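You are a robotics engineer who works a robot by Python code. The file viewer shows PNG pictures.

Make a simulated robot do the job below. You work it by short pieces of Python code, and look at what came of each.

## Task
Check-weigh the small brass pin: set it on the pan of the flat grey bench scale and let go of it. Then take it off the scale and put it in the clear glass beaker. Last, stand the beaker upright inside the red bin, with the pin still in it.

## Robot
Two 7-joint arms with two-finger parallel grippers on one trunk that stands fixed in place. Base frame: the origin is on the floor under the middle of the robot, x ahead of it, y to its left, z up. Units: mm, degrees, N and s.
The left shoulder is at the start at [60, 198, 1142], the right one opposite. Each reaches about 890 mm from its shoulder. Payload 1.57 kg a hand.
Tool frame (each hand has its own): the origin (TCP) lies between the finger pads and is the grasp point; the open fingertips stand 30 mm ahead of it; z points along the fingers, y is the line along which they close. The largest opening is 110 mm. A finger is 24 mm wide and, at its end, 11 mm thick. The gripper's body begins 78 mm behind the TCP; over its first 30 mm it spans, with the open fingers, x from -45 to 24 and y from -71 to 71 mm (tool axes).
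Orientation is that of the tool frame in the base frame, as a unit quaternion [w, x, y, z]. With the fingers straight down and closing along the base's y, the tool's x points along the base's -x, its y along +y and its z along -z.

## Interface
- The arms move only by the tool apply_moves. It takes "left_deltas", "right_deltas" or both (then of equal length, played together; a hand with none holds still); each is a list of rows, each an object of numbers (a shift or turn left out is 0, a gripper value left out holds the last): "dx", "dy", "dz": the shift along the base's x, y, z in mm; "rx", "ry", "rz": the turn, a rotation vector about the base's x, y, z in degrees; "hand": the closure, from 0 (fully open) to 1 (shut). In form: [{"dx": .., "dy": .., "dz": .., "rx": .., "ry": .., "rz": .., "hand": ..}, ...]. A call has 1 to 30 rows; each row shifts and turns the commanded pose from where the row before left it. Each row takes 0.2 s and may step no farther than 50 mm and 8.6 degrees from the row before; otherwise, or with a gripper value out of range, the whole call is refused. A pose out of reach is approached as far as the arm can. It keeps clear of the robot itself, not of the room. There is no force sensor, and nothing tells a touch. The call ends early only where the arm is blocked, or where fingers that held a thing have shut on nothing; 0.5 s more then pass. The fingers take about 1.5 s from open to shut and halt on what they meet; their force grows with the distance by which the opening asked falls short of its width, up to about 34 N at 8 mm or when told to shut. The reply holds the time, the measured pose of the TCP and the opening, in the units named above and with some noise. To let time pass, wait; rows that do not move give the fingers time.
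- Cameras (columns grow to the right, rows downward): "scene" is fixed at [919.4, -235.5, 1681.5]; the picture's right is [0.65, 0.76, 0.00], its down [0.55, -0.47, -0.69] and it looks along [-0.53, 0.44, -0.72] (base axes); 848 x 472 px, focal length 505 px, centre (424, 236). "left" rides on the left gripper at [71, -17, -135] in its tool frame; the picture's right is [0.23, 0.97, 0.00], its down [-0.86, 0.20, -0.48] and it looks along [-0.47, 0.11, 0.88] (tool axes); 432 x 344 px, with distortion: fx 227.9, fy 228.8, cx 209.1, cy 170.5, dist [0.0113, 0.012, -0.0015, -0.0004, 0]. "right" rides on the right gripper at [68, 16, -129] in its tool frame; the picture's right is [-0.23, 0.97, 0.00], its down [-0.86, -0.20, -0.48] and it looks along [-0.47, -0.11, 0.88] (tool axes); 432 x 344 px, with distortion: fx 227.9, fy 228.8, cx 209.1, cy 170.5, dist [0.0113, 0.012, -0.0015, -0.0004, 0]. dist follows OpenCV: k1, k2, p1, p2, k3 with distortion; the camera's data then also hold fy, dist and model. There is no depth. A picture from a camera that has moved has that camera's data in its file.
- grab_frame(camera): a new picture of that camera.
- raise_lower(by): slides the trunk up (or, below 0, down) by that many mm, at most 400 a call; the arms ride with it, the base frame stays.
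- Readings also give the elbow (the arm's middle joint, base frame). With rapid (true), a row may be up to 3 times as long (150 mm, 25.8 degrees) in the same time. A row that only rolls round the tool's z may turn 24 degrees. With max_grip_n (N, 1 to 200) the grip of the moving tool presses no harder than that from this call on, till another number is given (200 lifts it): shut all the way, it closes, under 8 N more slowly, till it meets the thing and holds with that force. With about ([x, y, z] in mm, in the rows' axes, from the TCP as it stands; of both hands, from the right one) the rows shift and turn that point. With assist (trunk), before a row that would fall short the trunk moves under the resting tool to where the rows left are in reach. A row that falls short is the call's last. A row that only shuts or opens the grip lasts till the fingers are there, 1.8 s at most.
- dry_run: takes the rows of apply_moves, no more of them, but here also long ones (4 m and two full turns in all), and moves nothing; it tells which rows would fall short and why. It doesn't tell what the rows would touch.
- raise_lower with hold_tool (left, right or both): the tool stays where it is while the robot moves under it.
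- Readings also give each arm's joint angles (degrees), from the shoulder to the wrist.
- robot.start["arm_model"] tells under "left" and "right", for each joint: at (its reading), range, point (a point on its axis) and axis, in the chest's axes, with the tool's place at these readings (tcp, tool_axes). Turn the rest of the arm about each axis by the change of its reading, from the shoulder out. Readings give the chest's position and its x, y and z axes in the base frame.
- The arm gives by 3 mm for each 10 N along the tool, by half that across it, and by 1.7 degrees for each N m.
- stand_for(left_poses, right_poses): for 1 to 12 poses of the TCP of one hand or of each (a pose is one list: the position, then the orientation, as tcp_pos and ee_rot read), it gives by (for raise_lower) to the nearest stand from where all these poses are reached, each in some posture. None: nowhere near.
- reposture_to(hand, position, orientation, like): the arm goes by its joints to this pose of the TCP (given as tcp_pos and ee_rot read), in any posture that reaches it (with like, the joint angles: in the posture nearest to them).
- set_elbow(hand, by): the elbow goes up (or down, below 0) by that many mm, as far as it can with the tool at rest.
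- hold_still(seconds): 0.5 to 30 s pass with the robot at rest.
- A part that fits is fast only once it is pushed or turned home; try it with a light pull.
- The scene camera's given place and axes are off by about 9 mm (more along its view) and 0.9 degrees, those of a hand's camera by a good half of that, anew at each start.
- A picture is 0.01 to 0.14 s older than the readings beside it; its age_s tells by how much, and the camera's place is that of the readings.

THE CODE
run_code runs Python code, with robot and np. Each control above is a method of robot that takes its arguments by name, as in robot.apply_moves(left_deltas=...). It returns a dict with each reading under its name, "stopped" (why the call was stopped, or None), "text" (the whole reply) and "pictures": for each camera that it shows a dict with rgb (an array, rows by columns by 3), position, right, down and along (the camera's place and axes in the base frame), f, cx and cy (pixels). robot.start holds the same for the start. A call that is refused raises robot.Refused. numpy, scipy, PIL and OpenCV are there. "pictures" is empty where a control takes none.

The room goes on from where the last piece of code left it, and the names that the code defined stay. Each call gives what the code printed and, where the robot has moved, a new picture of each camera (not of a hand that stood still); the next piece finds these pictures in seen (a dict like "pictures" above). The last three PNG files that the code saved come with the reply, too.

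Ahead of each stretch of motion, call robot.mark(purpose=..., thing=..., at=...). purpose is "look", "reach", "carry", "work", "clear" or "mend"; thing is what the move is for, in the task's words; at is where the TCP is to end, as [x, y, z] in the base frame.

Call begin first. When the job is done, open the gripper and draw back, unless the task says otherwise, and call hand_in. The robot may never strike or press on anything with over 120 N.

Request:
begin()

```text
The code runs in /workdir/runs/start0.
time_s: 0.0
left_tcp_pos: [411.5, 323.4, 1184.5]
left_ee_rot: [0.001, 0.0, 1.0, 0.0]
left_finger_gap: 110.0
left_joint angles: [75.8, -11.7, 63.6, 100.1, -9.3, 80.8, -11.2]
left_elbow: [78.5, 253.3, 1446.7]
right_tcp_pos: [390.8, -31.0, 1185.2]
right_ee_rot: [0.0, 0.0, 1.0, -0.001]
right_finger_gap: 109.9
right_joint angles: [-72.3, 12.6, -39.2, 100.5, -9.0, 80.8, 35.2]
right_elbow: [109.8, -223.3, 1445.5]
trunk travel left (down, up): [-590.0, 0.0]
chest position: [-0.1, 0.5, 1142.5]
chest axes: [[1.0, 0.0004, -0.001], [-0.0004, 1.0, -0.0005], [0.001, 0.0005, 1.0]]
at 0 s; pictures: scene, right, left
```

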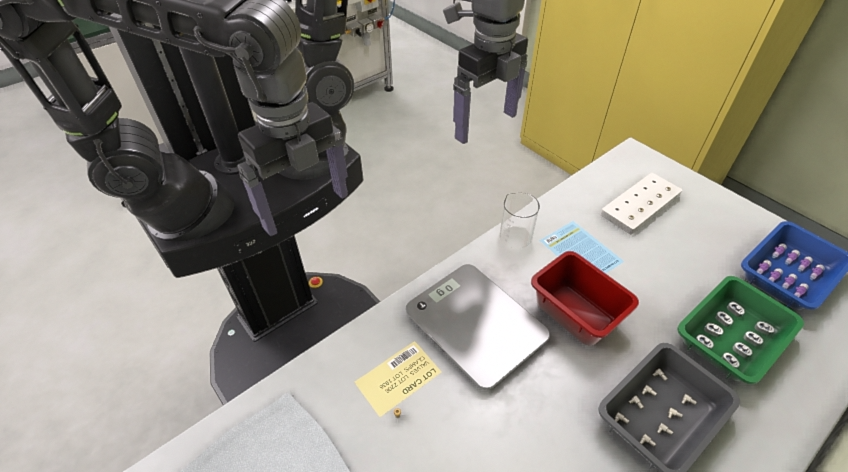

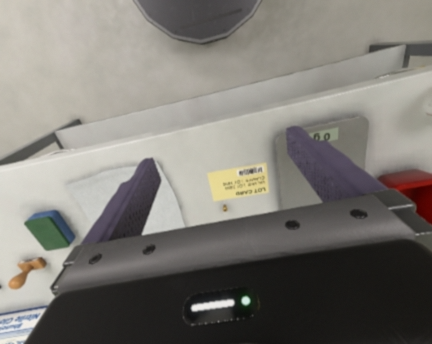

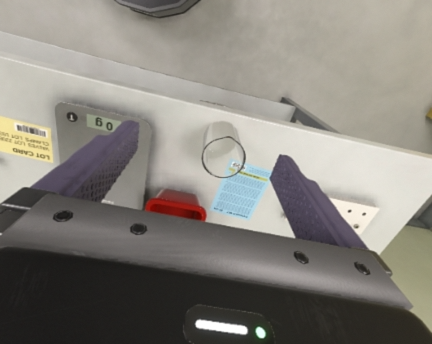

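```python
from PIL import Image
import cv2
S=robot.start
print(S.keys())
for k,p in S['pictures'].items():
    print(k,{a:(b if a!='rgb' else b.shape) for a,b in p.items()})
print(S['arm_model'])
print(S['text'])
def crop(p,box,s,name):
    im=Image.fromarray(p['rgb']).crop(box); im=im.resize((im.width*s,im.height*s),Image.BICUBIC); im.save(name)
P=S['pictures']
crop(P['scene'],(340,170,660,440),4,'a.png')
crop(P['right'],(170,90,432,260),5,'b.png')
crop(P['left'],(0,80,300,260),4,'c.png')
```

```text
dict_keys(['stopped', 'text', 'time_s', 'left_tcp_pos', 'left_ee_rot', 'left_finger_gap', 'left_joint angles', 'left_elbow', 'right_tcp_pos', 'right_ee_rot', 'right_finger_gap', 'right_joint angles', 'right_elbow', 'trunk travel left (down, up)', 'chest position', 'chest axes', 'pictures', 'arm_model'])
scene {'position': array([ 919.4, -235.5, 1681.5]), 'right': array([0.6451, 0.7641, 0.    ]), 'down': array([ 0.5533, -0.4671, -0.6897]), 'along': array([-0.527 ,  0.4449, -0.7241]), 'f': 504.7, 'cx': 424.0, 'cy': 236.0, 'age_s': 0.054, 'rgb': (472, 848, 3)}
right {'position': array([ 320.8,  -14.3, 1314.6]), 'right': array([ 2.260e-01,  9.741e-01, -4.000e-04]), 'down': array([ 0.8545, -0.198 ,  0.4803]), 'along': array([ 0.4679, -0.1088, -0.8771]), 'f': 227.9, 'cx': 209.1, 'cy': 170.5, 'fy': 228.8, 'dist': array([ 0.0113,  0.012 , -0.0015, -0.0004,  0.    ]), 'model': 'radial', 'age_s': 0.021, 'rgb': (344, 432, 3)}
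left {'position': array([ 336.5,  308.4, 1319.7]), 'right': array([-0.2298,  0.9733, -0.    ]), 'down': array([0.8542, 0.2017, 0.4792]), 'along': array([ 0.4664,  0.1101, -0.8777]), 'f': 227.9, 'cx': 209.1, 'cy': 170.5, 'fy': 228.8, 'dist': array([ 0.0113,  0.012 , -0.0015, -0.0004,  0.    ]), 'model': 'radial', 'age_s': 0.035, 'rgb': (344, 432, 3)}
{'left': {'at': [75.81, -11.69, 63.61, 100.07, -9.27, 80.78, -11.18], 'range': [[-129.0, 129.0], [-84.0, 118.0], [-147.0, 147.0], [2.0, 147.0], [-164.0, 164.0], [-81.0, 81.0], [-172.0, 172.0]], 'point': [[59.0, 142.9, -150.2], [58.8, 197.8, 0.4], [54.1, 211.7, 91.6], [78.4, 252.2, 305.1], [186.6, 279.4, 323.5], [407.4, 323.0, 287.9], [407.6, 323.1, 217.9]], 'axis': [[-0.001, 0.3424, 0.9396], [-0.9694, 0.2304, -0.0849], [0.0507, -0.1507, -0.9873], [-0.2156, 0.9636, -0.1581], [-0.969, -0.1912, 0.1564], [-0.1934, 0.9811, 0.001], [-0.0035, -0.0017, 1.0]], 'slides': [False, False, False, False, False, False, False], 'tcp': [408.2, 323.4, 44.9], 'tool_axes': [[-1.0, 0.0004, -0.0035], [0.0004, 1.0, 0.0017], [0.0035, 0.0017, -1.0]]}, 'right': {'at': [-72.29, 12.57, -39.25, 100.51, -8.98, 80.78, 35.24], 'range': [[-129.0, 129.0], [-84.0, 118.0], [-147.0, 147.0], [2.0, 147.0], [-164.0, 164.0], [-81.0, 81.0], [-172.0, 172.0]], 'point': [[59.0, -144.0, -150.3], [58.8, -199.0, 0.2], [64.9, -212.0, 91.5], [108.9, -222.3, 305.3], [203.2, -162.6, 323.7], [387.0, -32.8, 288.0], [387.2, -32.7, 218.0]], 'axis': [[0.001, 0.3434, -0.9392], [-0.9527, 0.2857, 0.1035], [0.0652, -0.1405, 0.988], [-0.5501, 0.821, 0.153], [0.8067, 0.5697, -0.1569], [-0.577, 0.8167, -0.0011], [0.0033, 0.001, -1.0]], 'slides': [False, False, False, False, False, False, False], 'tcp': [387.8, -32.6, 45.0], 'tool_axes': [[-1.0, 0.0001, -0.0033], [0.0, 1.0, 0.001], [0.0033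, 0.001, -1.0]]}}
time_s: 0.0
left_tcp_pos: [411.5, 323.4, 1184.5]
left_ee_rot: [0.001, 0.0, 1.0, 0.0]
left_finger_gap: 110.0
left_joint angles: [75.8, -11.7, 63.6, 100.1, -9.3, 80.8, -11.2]
left_elbow: [78.5, 253.3, 1446.7]
right_tcp_pos: [390.8, -31.0, 1185.2]
right_ee_rot: [0.0, 0.0, 1.0, -0.001]
right_finger_gap: 109.9
right_joint angles: [-72.3, 12.6, -39.2, 100.5, -9.0, 80.8, 35.2]
right_elbow: [109.8, -223.3, 1445.5]
trunk travel left (down, up): [-590.0, 0.0]
chest position: [-0.1, 0.5, 1142.5]
chest axes: [[1.0, 0.0004, -0.001], [-0.0004, 1.0, -0.0005], [0.001, 0.0005, 1.0]]
at 0 s; pictures: a.png, b.png, c.png
```

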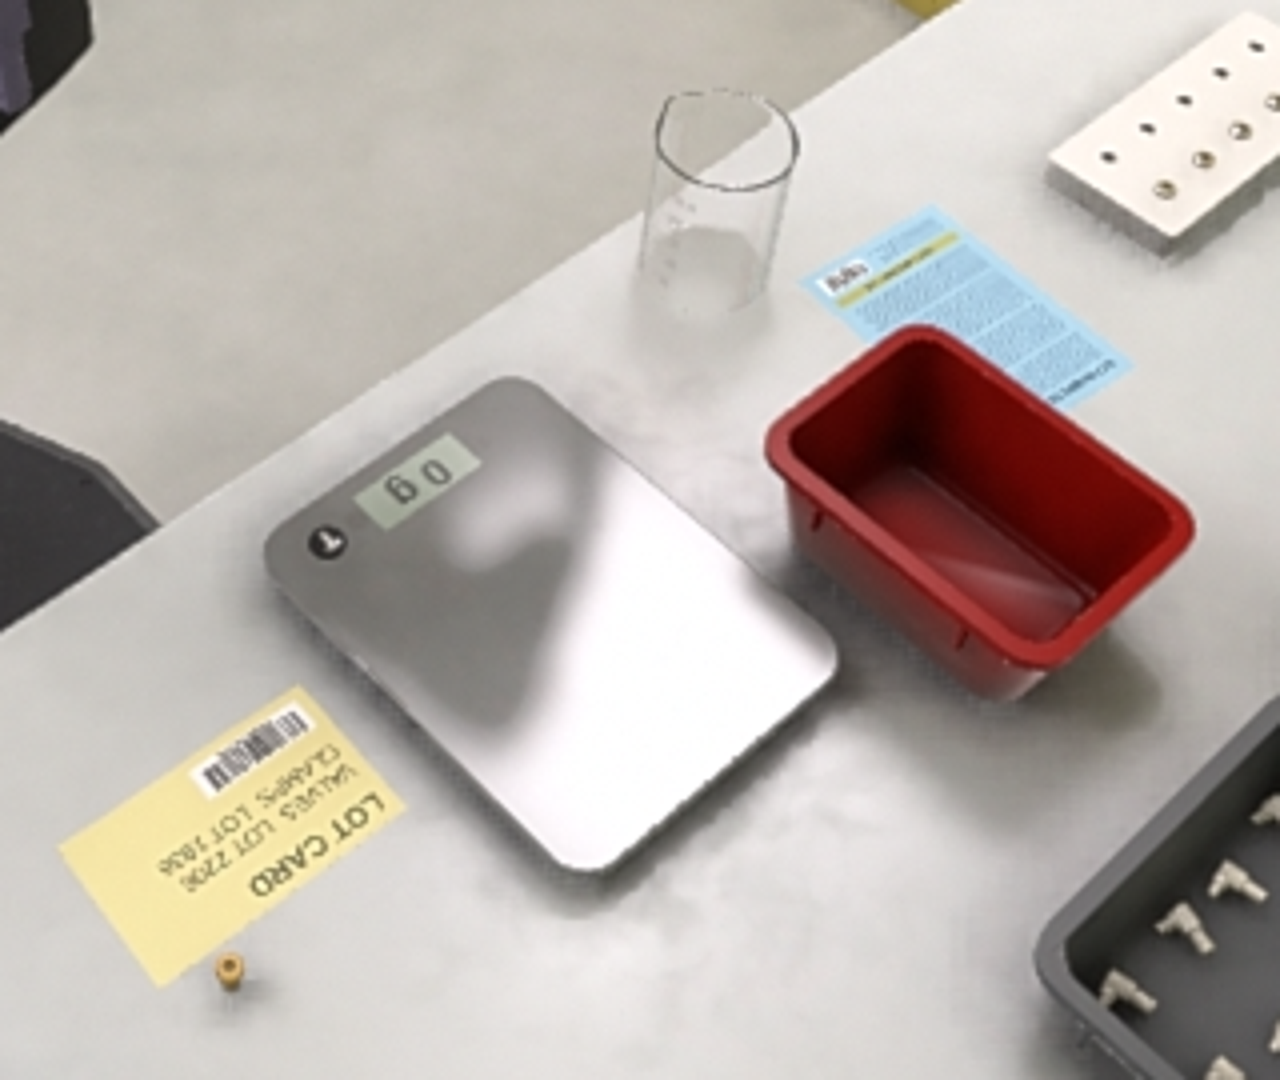

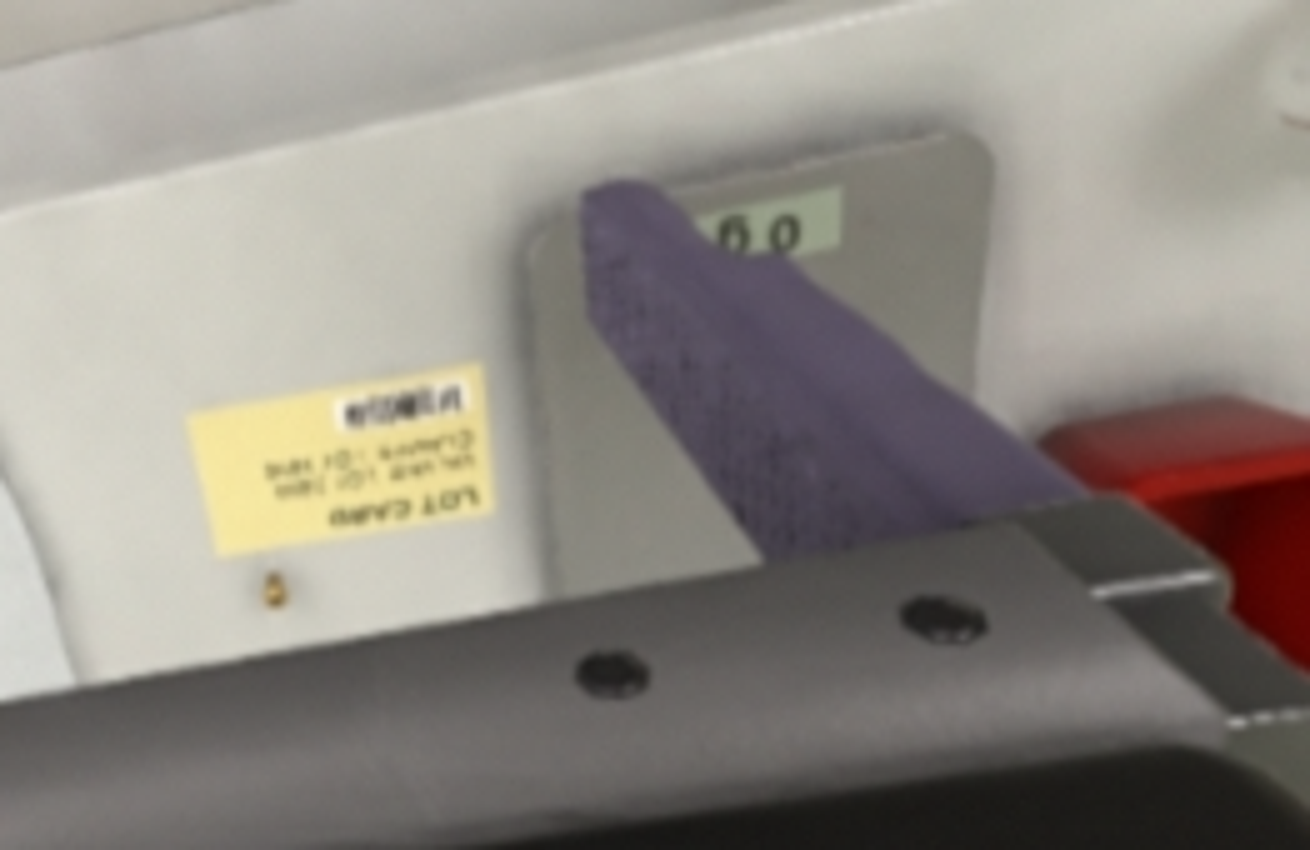

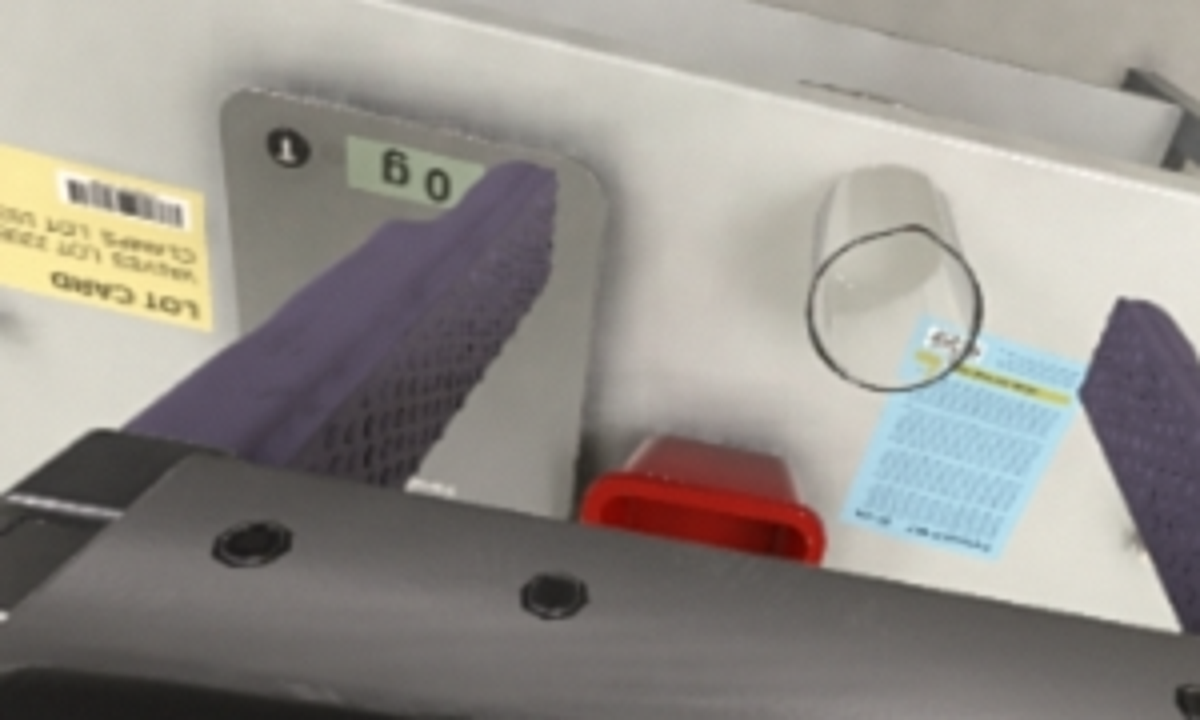

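```python
def ray(p,uv):
    u,v=uv
    if 'dist' in p:
        K=np.array([[p['f'],0,p['cx']],[0,p['fy'],p['cy']],[0,0,1]])
        x,y=cv2.undistortPoints(np.array([[[u,v]]],float),K,np.array(p['dist'],float))[0,0]
    else:
        x,y=(u-p['cx'])/p['f'],(v-p['cy'])/p['f']
    d=x*np.array(p['right'])+y*np.array(p['down'])+np.array(p['along'])
    return np.array(p['position'],float),d/np.linalg.norm(d)
def proj(p,X):
    X=np.atleast_2d(np.array(X,float))-p['position']
    c=np.stack([X@p['right'],X@p['down'],X@p['along']],1)
    if 'dist' in p:
        K=np.array([[p['f'],0,p['cx']],[0,p['fy'],p['cy']],[0,0,1]])
        return cv2.projectPoints(c,np.zeros(3),np.zeros(3),K,np.array(p['dist'],float))[0][:,0]
    return c[:,:2]/c[:,2:]*p['f']+[p['cx'],p['cy']]
def tri(obs):
    A=np.zeros((3,3));b=np.zeros(3);R=[ray(p,uv) for p,uv in obs]
    for o,d in R:
        M=np.eye(3)-np.outer(d,d);A+=M;b+=M@o
    X=np.linalg.solve(A,b)
    return X,[round(float(np.linalg.norm(np.cross(X-o,d))),1) for o,d in R]
def onz(p,uv,z):
    o,d=ray(p,uv);return o+d*(z-o[2])/d[2]
np.set_printoptions(precision=1,suppress=True)
a=lambda x,y:(340+x/4-.5,170+y/4-.5)
b=lambda x,y:(170+x/5-.5,90+y/5-.5)
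c=lambda x,y:(0+x/4-.5,80+y/4-.5)
sc,rt,lf=P['scene'],P['right'],P['left']
F={
'card_nl':[(sc,a(299,684)),(rt,b(484,362)),(lf,c(205,192))],
'card_fl':[(sc,a(407,806)),(rt,b(494,516)),(lf,c(212,332))],
'card_nr':[(sc,a(57,848)),(rt,b(188,414))],
'card_fr':[(sc,a(160,988)),(rt,b(219,558))],
'pin_top':[(sc,a(230,965)),(rt,b(274,596))],
'T':[(sc,a(327,542)),(lf,c(288,148))],
'disp_nl':[(sc,a(449,432)),(rt,b(842,185))],
'disp_nr':[(sc,a(353,497)),(lf,c(347,135))],
'blue_nr':[(sc,a(799,282)),(lf,c(922,315))],
'blue_fl':[(sc,a(1135,363)),(lf,c(998,562))],
'rim_c':[(sc,a(727,141)),(lf,c(895,310))],
}
for k,o in F.items(): print(k,*tri(o))
def avg(cam,n=8):
    ims=[]
    for i in range(n):
        r=robot.grab_frame(camera=cam); p=r['pictures'][cam]; ims.append(p['rgb'].astype(float))
    p=dict(p);p['rgb']=np.mean(ims,0).round().astype(np.uint8);return p
sc0=avg('scene');rt0=avg('right');lf0=avg('left')
crop(sc0,(380,395,416,431),24,'a.png')
crop(rt0,(207,190,243,226),24,'b.png')
crop(sc0,(485,180,565,265),12,'c.png')
```

```text
card_nl [539.9  55.1 910.3] [6.1, 5.8, 5.4]
card_fl [614.7  51.5 910.2] [6.8, 5.7, 5.2]
card_nr [538.4 -67.4 913.5] [1.6, 1.6]
card_fr [612.6 -70.5 911.3] [2.1, 2.1]
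pin_top [628.  -48.6 925.1] [3.5, 3.5]
T [498.6 107.3 930.6] [4.5, 4.5]
disp_nl [493.6 183.8 932.9] [9.3, 9.3]
disp_nr [487.  132.2 931.2] [4.9, 4.9]
blue_nr [522.1 401.  914.9] [9.5, 9.5]
blue_fl [667.6 489.3 910.4] [9.7, 9.7]
rim_c [ 482.6  371.3 1004.5] [9.3, 9.3]
at 0 s; pictures: a.png, b.png, c.png
```

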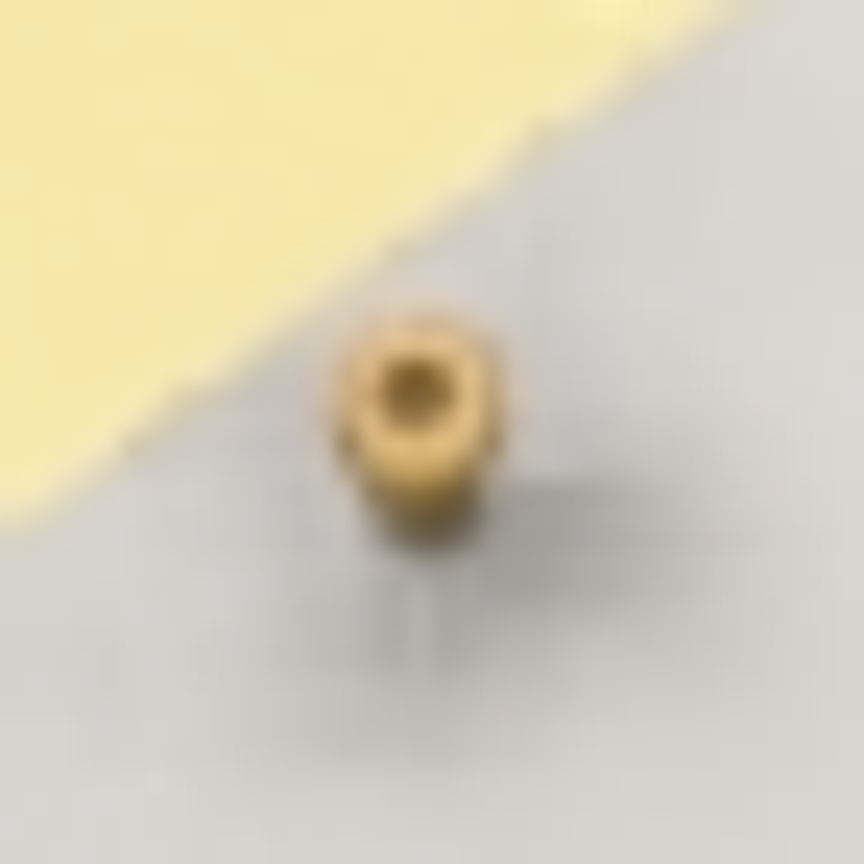

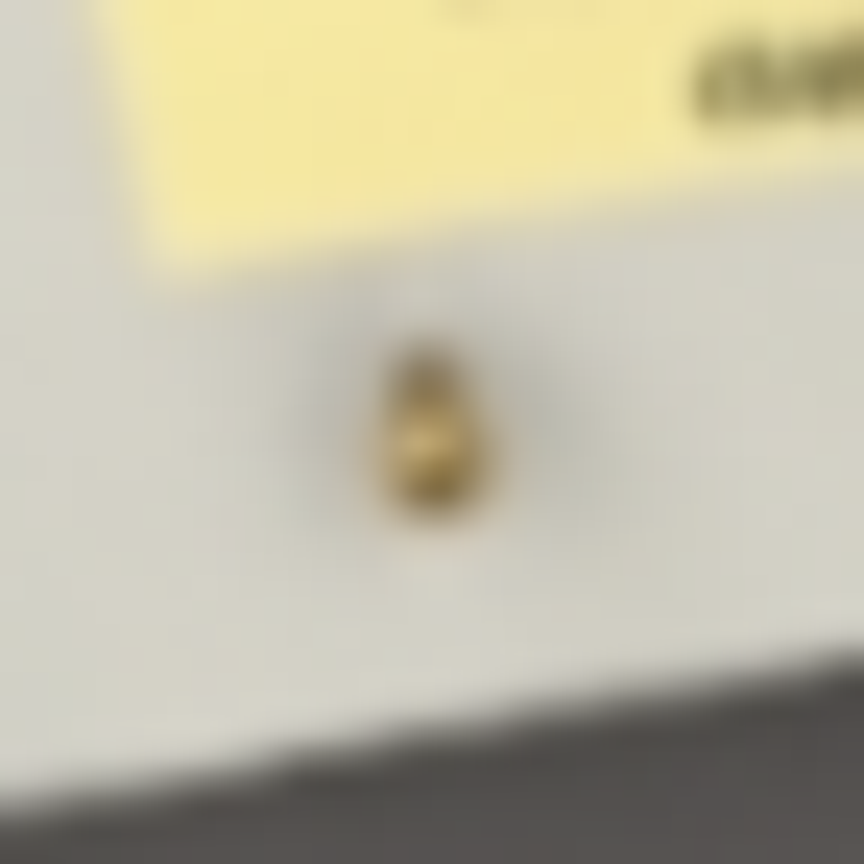

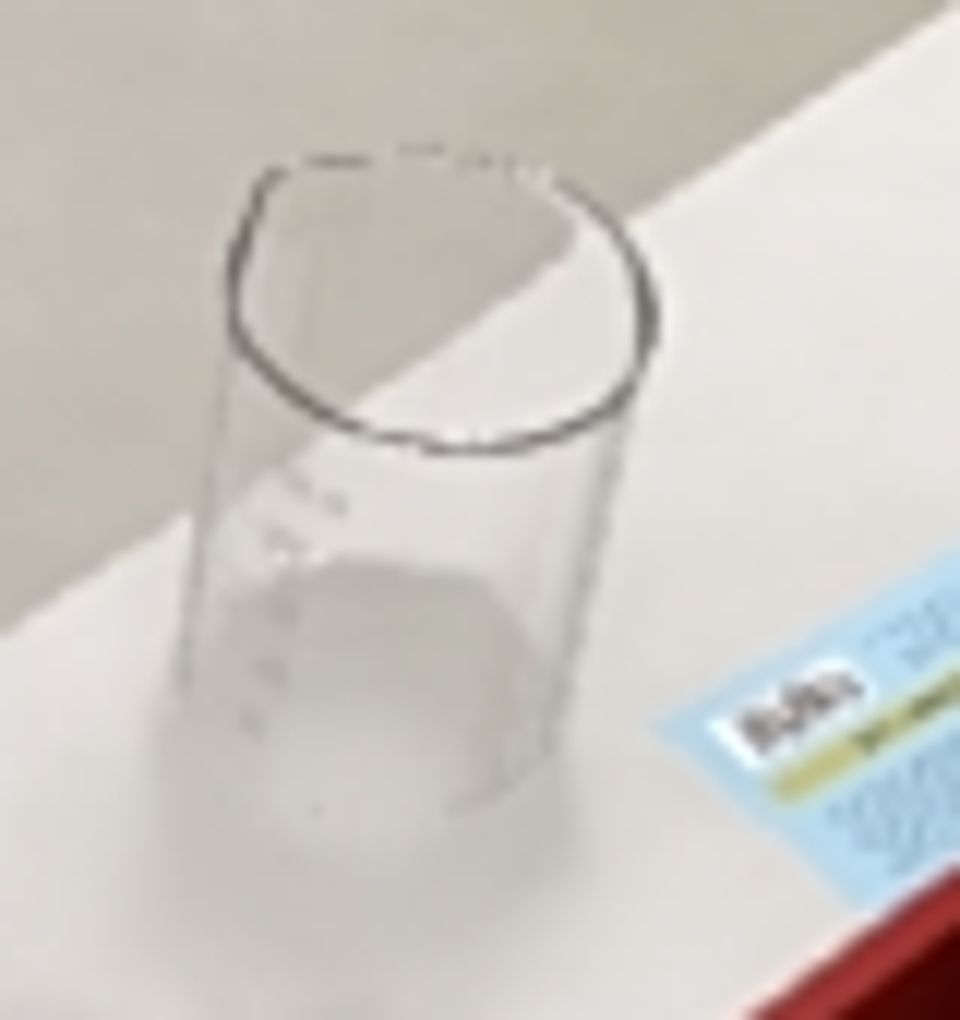

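```python
crop(sc0,(430,20,550,150),8,'a.png')
crop(sc0,(220,100,370,250),7,'b.png')
crop(sc0,(520,240,650,355),8,'c.png')
```

```text
at 0 s; pictures: a.png, b.png, c.png
```

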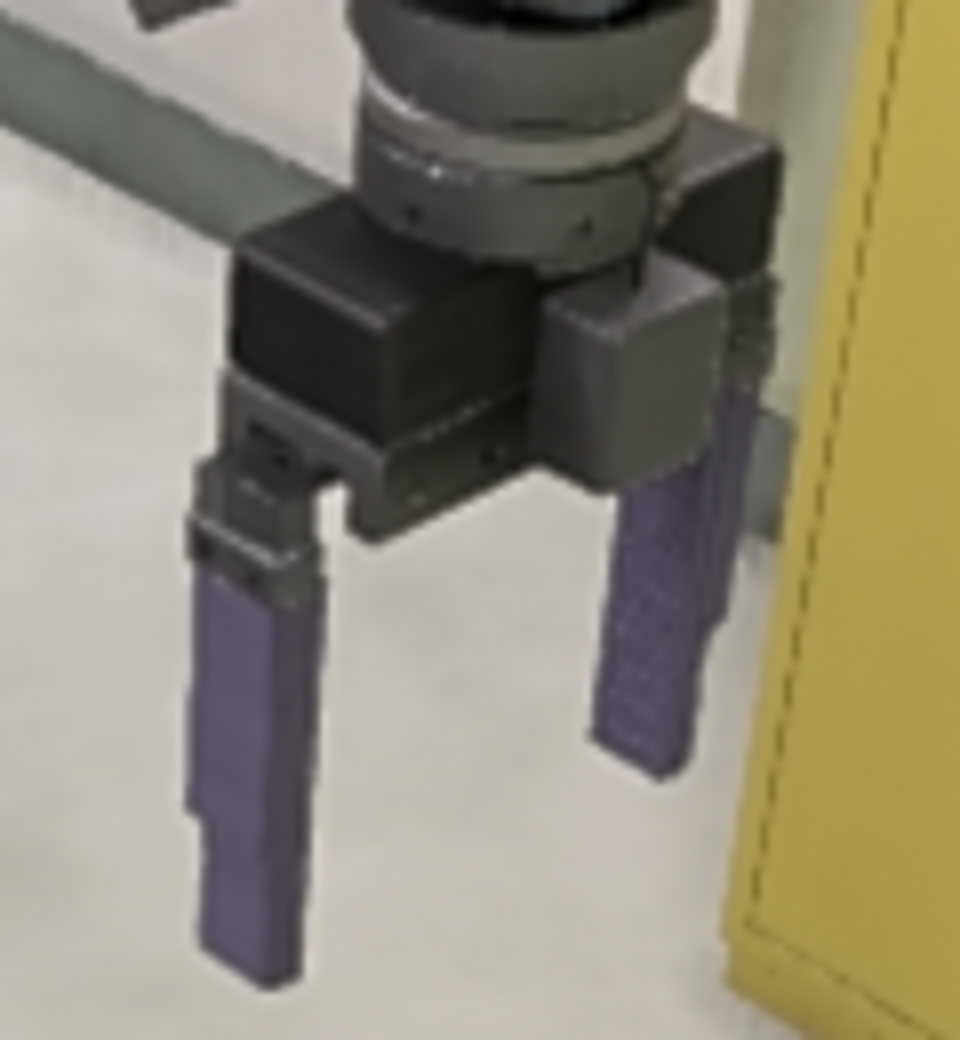

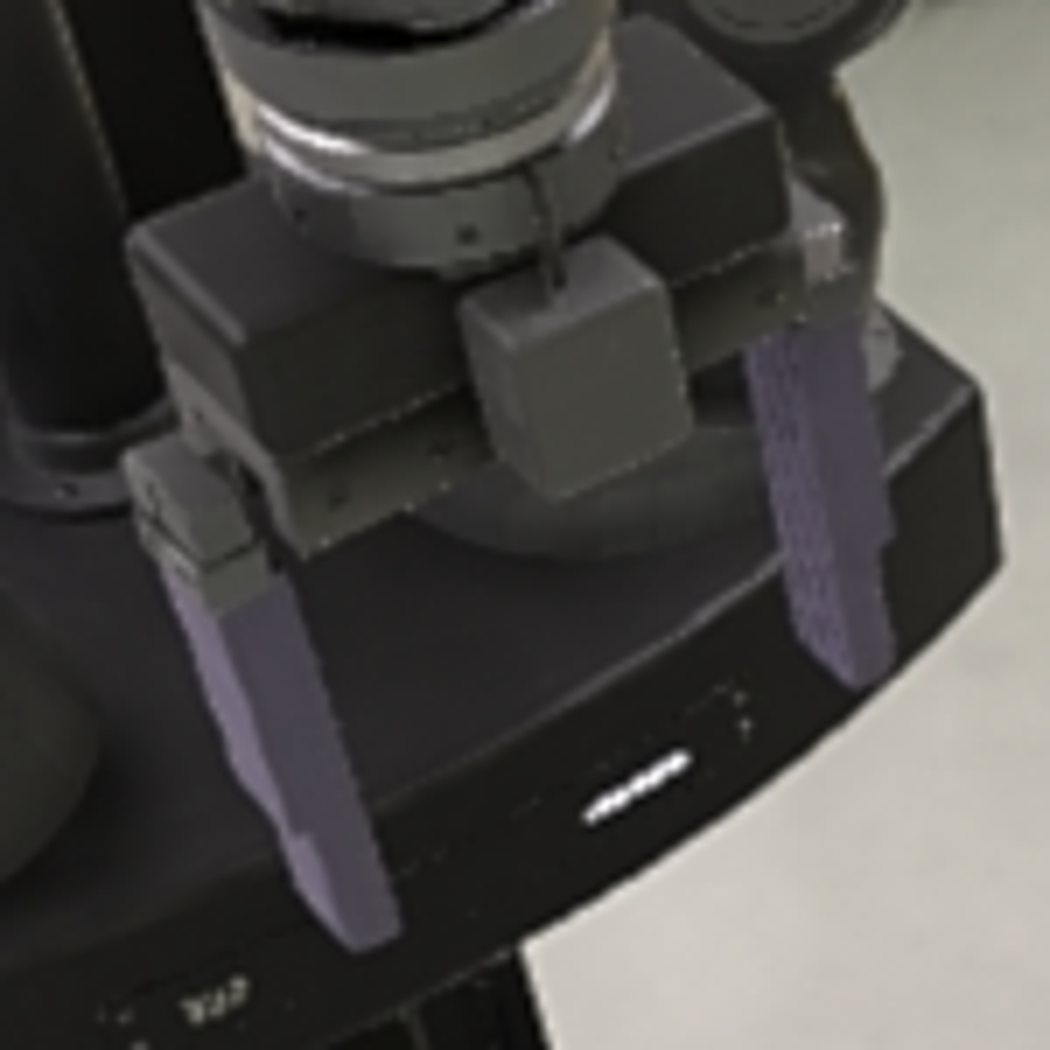

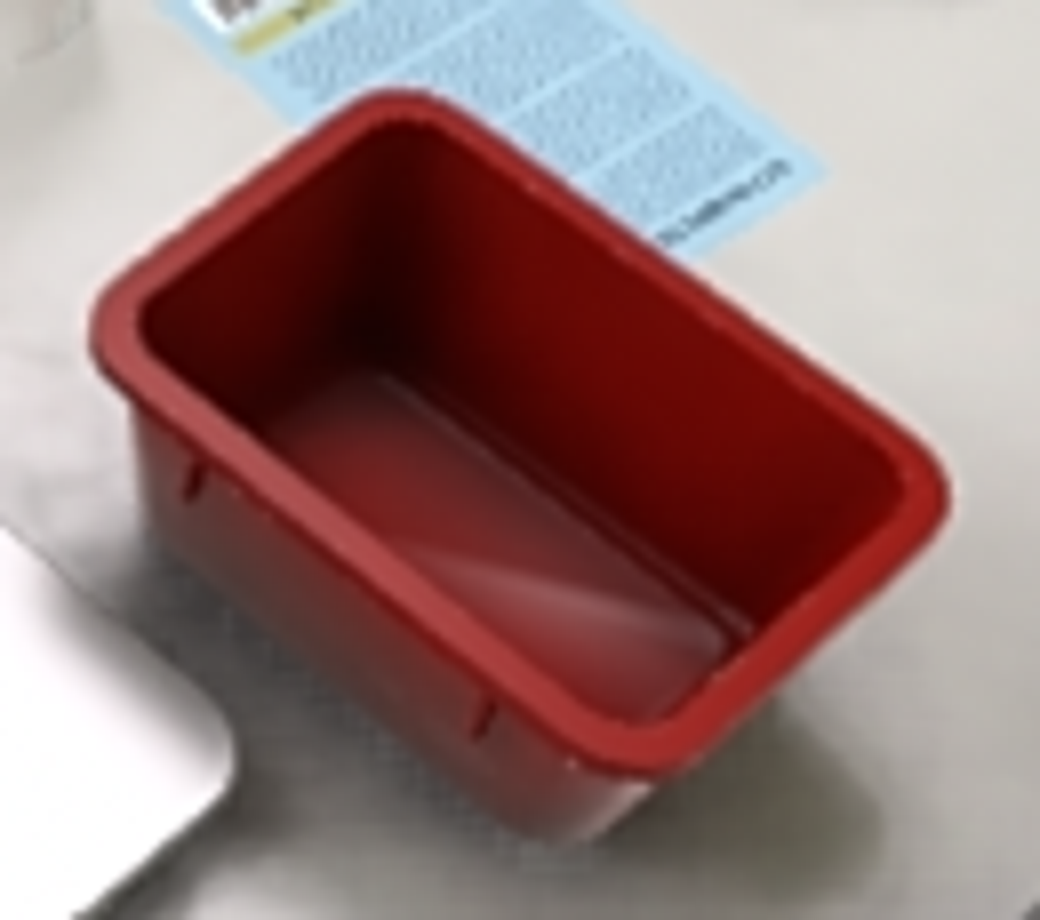

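```python
from scipy.spatial.transform import Rotation as Rot
from PIL import ImageDraw
def Rq(q): return Rot.from_quat([q[1],q[2],q[3],q[0]]).as_matrix()
def pose(r,h): return np.array(r[h+'_tcp_pos'],float),Rq(r[h+'_ee_rot'])
def view(p,box,s,name,polys=(),pts=()):
    im=Image.fromarray(p['rgb']).crop(box); im=im.resize((im.width*s,im.height*s),Image.BICUBIC)
    d=ImageDraw.Draw(im)
    f=lambda X:[tuple(q) for q in (proj(p,X)+.5-np.array(box[:2]))*s]
    for pl in polys: d.line(f(pl),fill=(0,255,0),width=1)
    if len(pts):
        for x,y in f(pts): d.ellipse([x-3,y-3,x+3,y+3],outline=(255,0,0))
    im.save(name)
def tips(r,h):
    t,R=pose(r,h);g=r[h+'_finger_gap']/2
    return [np.array([[12,s*g,30],[12,s*(g+11),30],[-12,s*(g+11),30],[-12,s*g,30],[12,s*g,30],[12,s*g,-70]])@R.T+t for s in(1,-1)]
view(rt0,(110,110,350,210),6,'a.png',tips(S,'right'))
view(lf0,(90,100,330,200),6,'b.png',tips(S,'left'))
view(sc0,(230,60,540,250),5,'c.png',tips(S,'left')+tips(S,'right'))
```

```text
at 0 s; pictures: a.png, b.png, c.png
```

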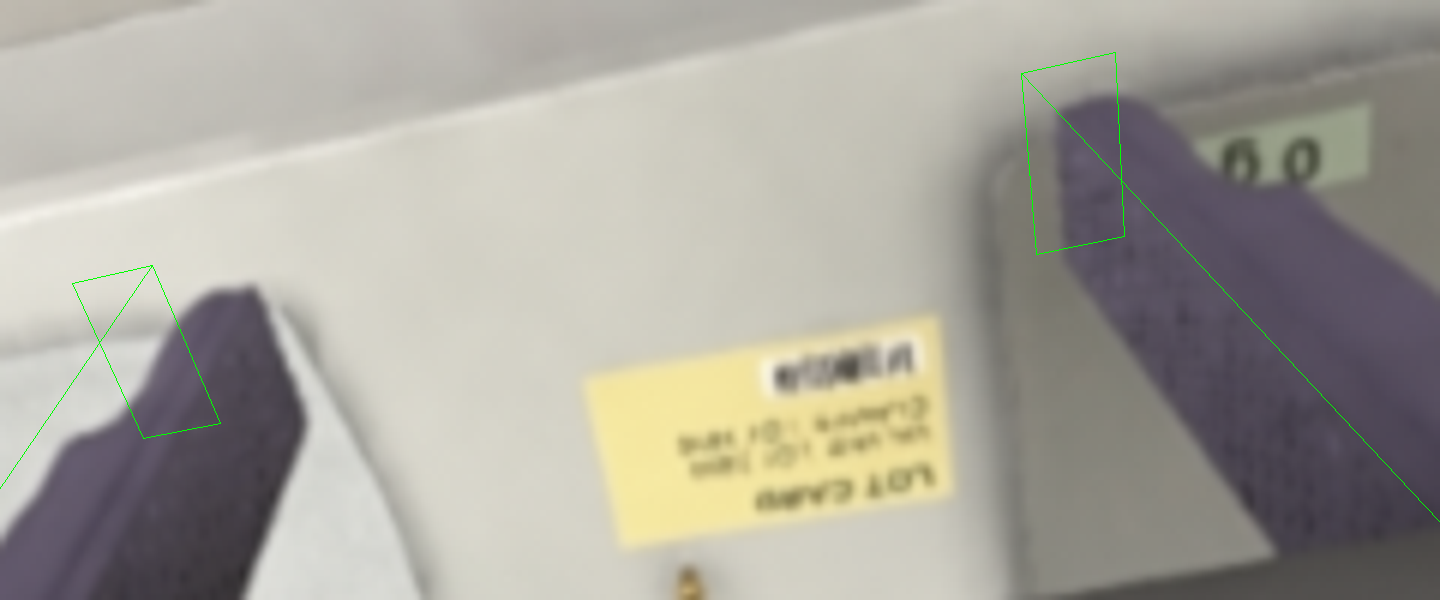

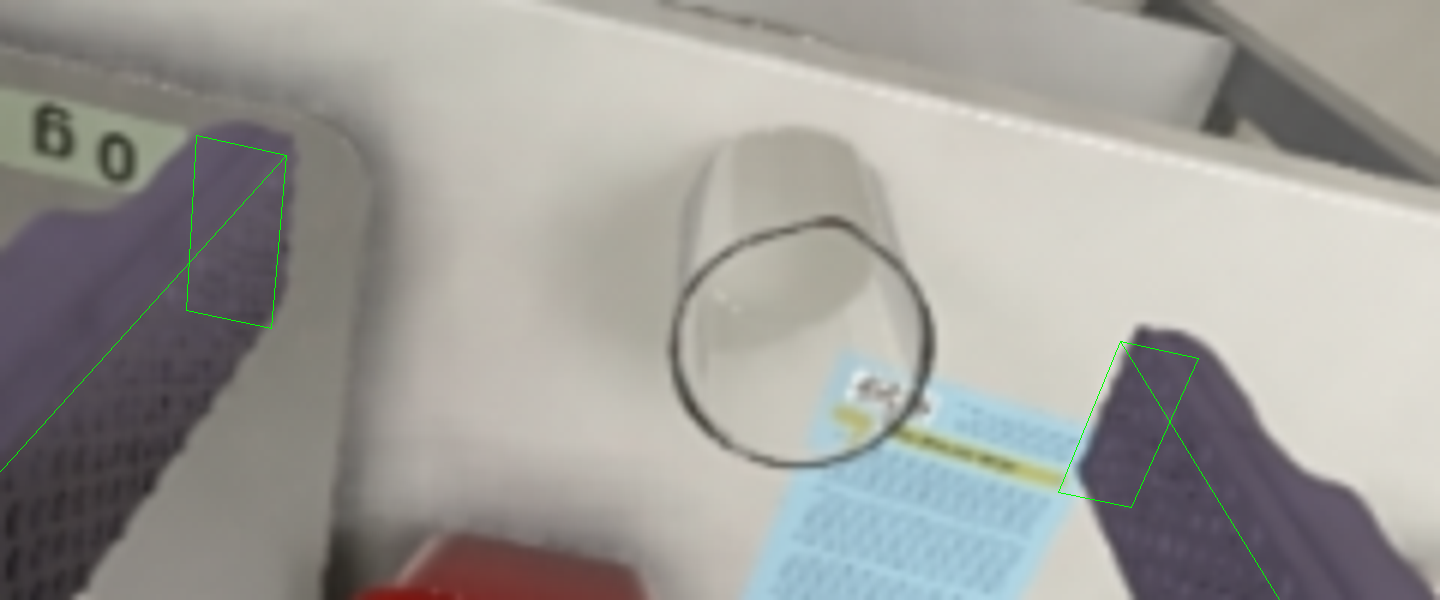

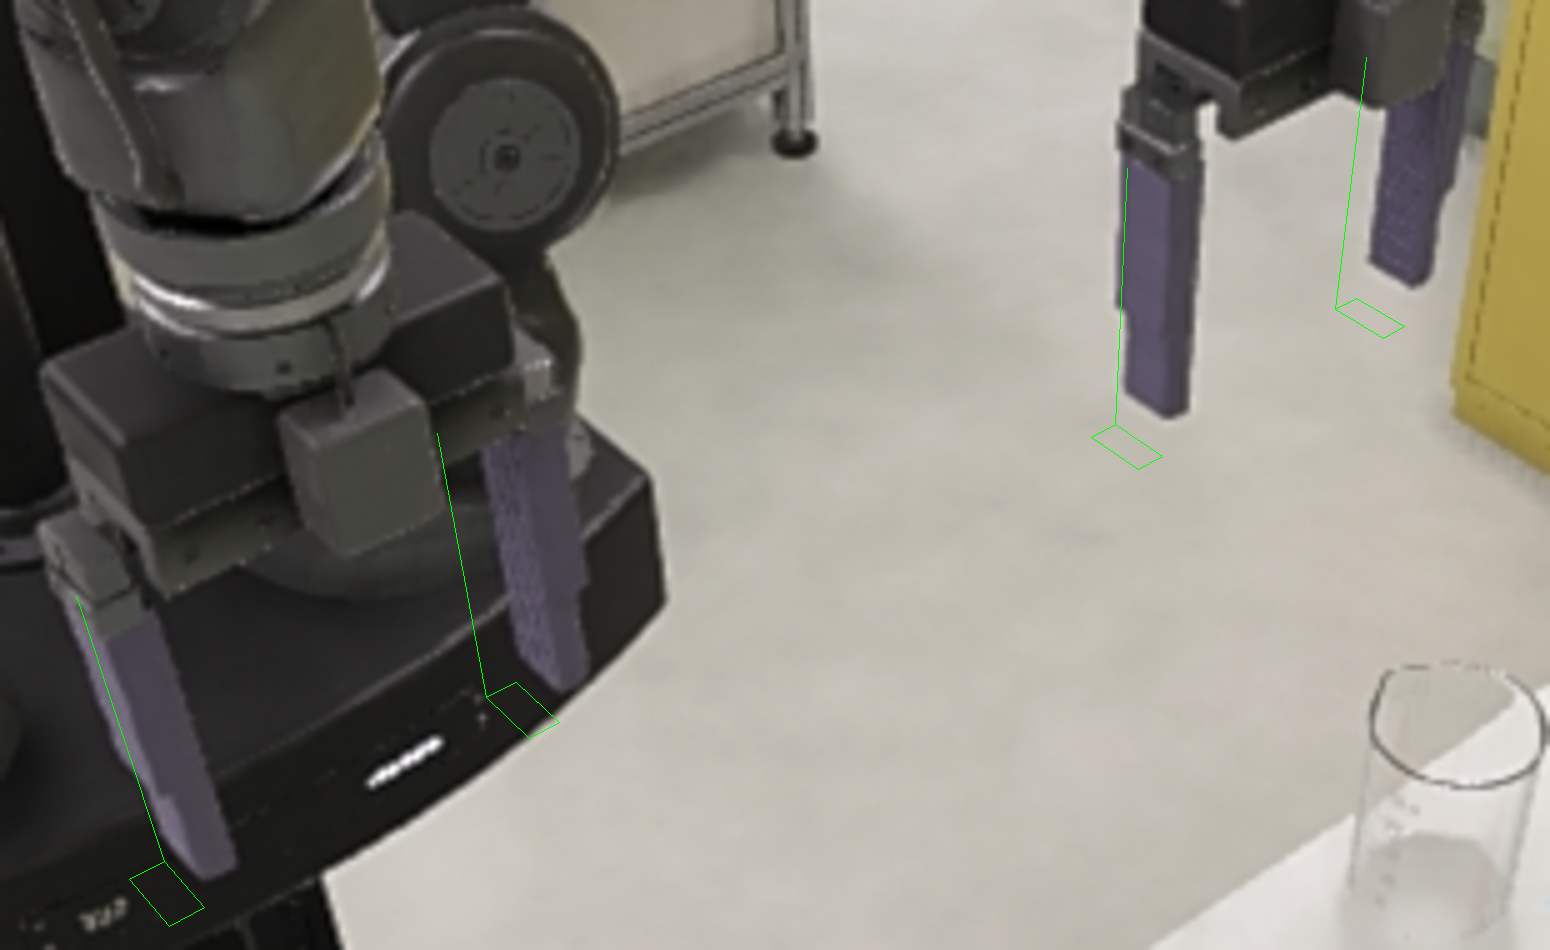

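```python
crop(rt0,(0,60,432,344),4,'a.png')
crop(lf0,(0,60,432,344),4,'b.png')
crop(sc0,(340,130,700,440),5,'c.png')
```

```text
at 0 s; pictures: a.png, b.png, c.png
```

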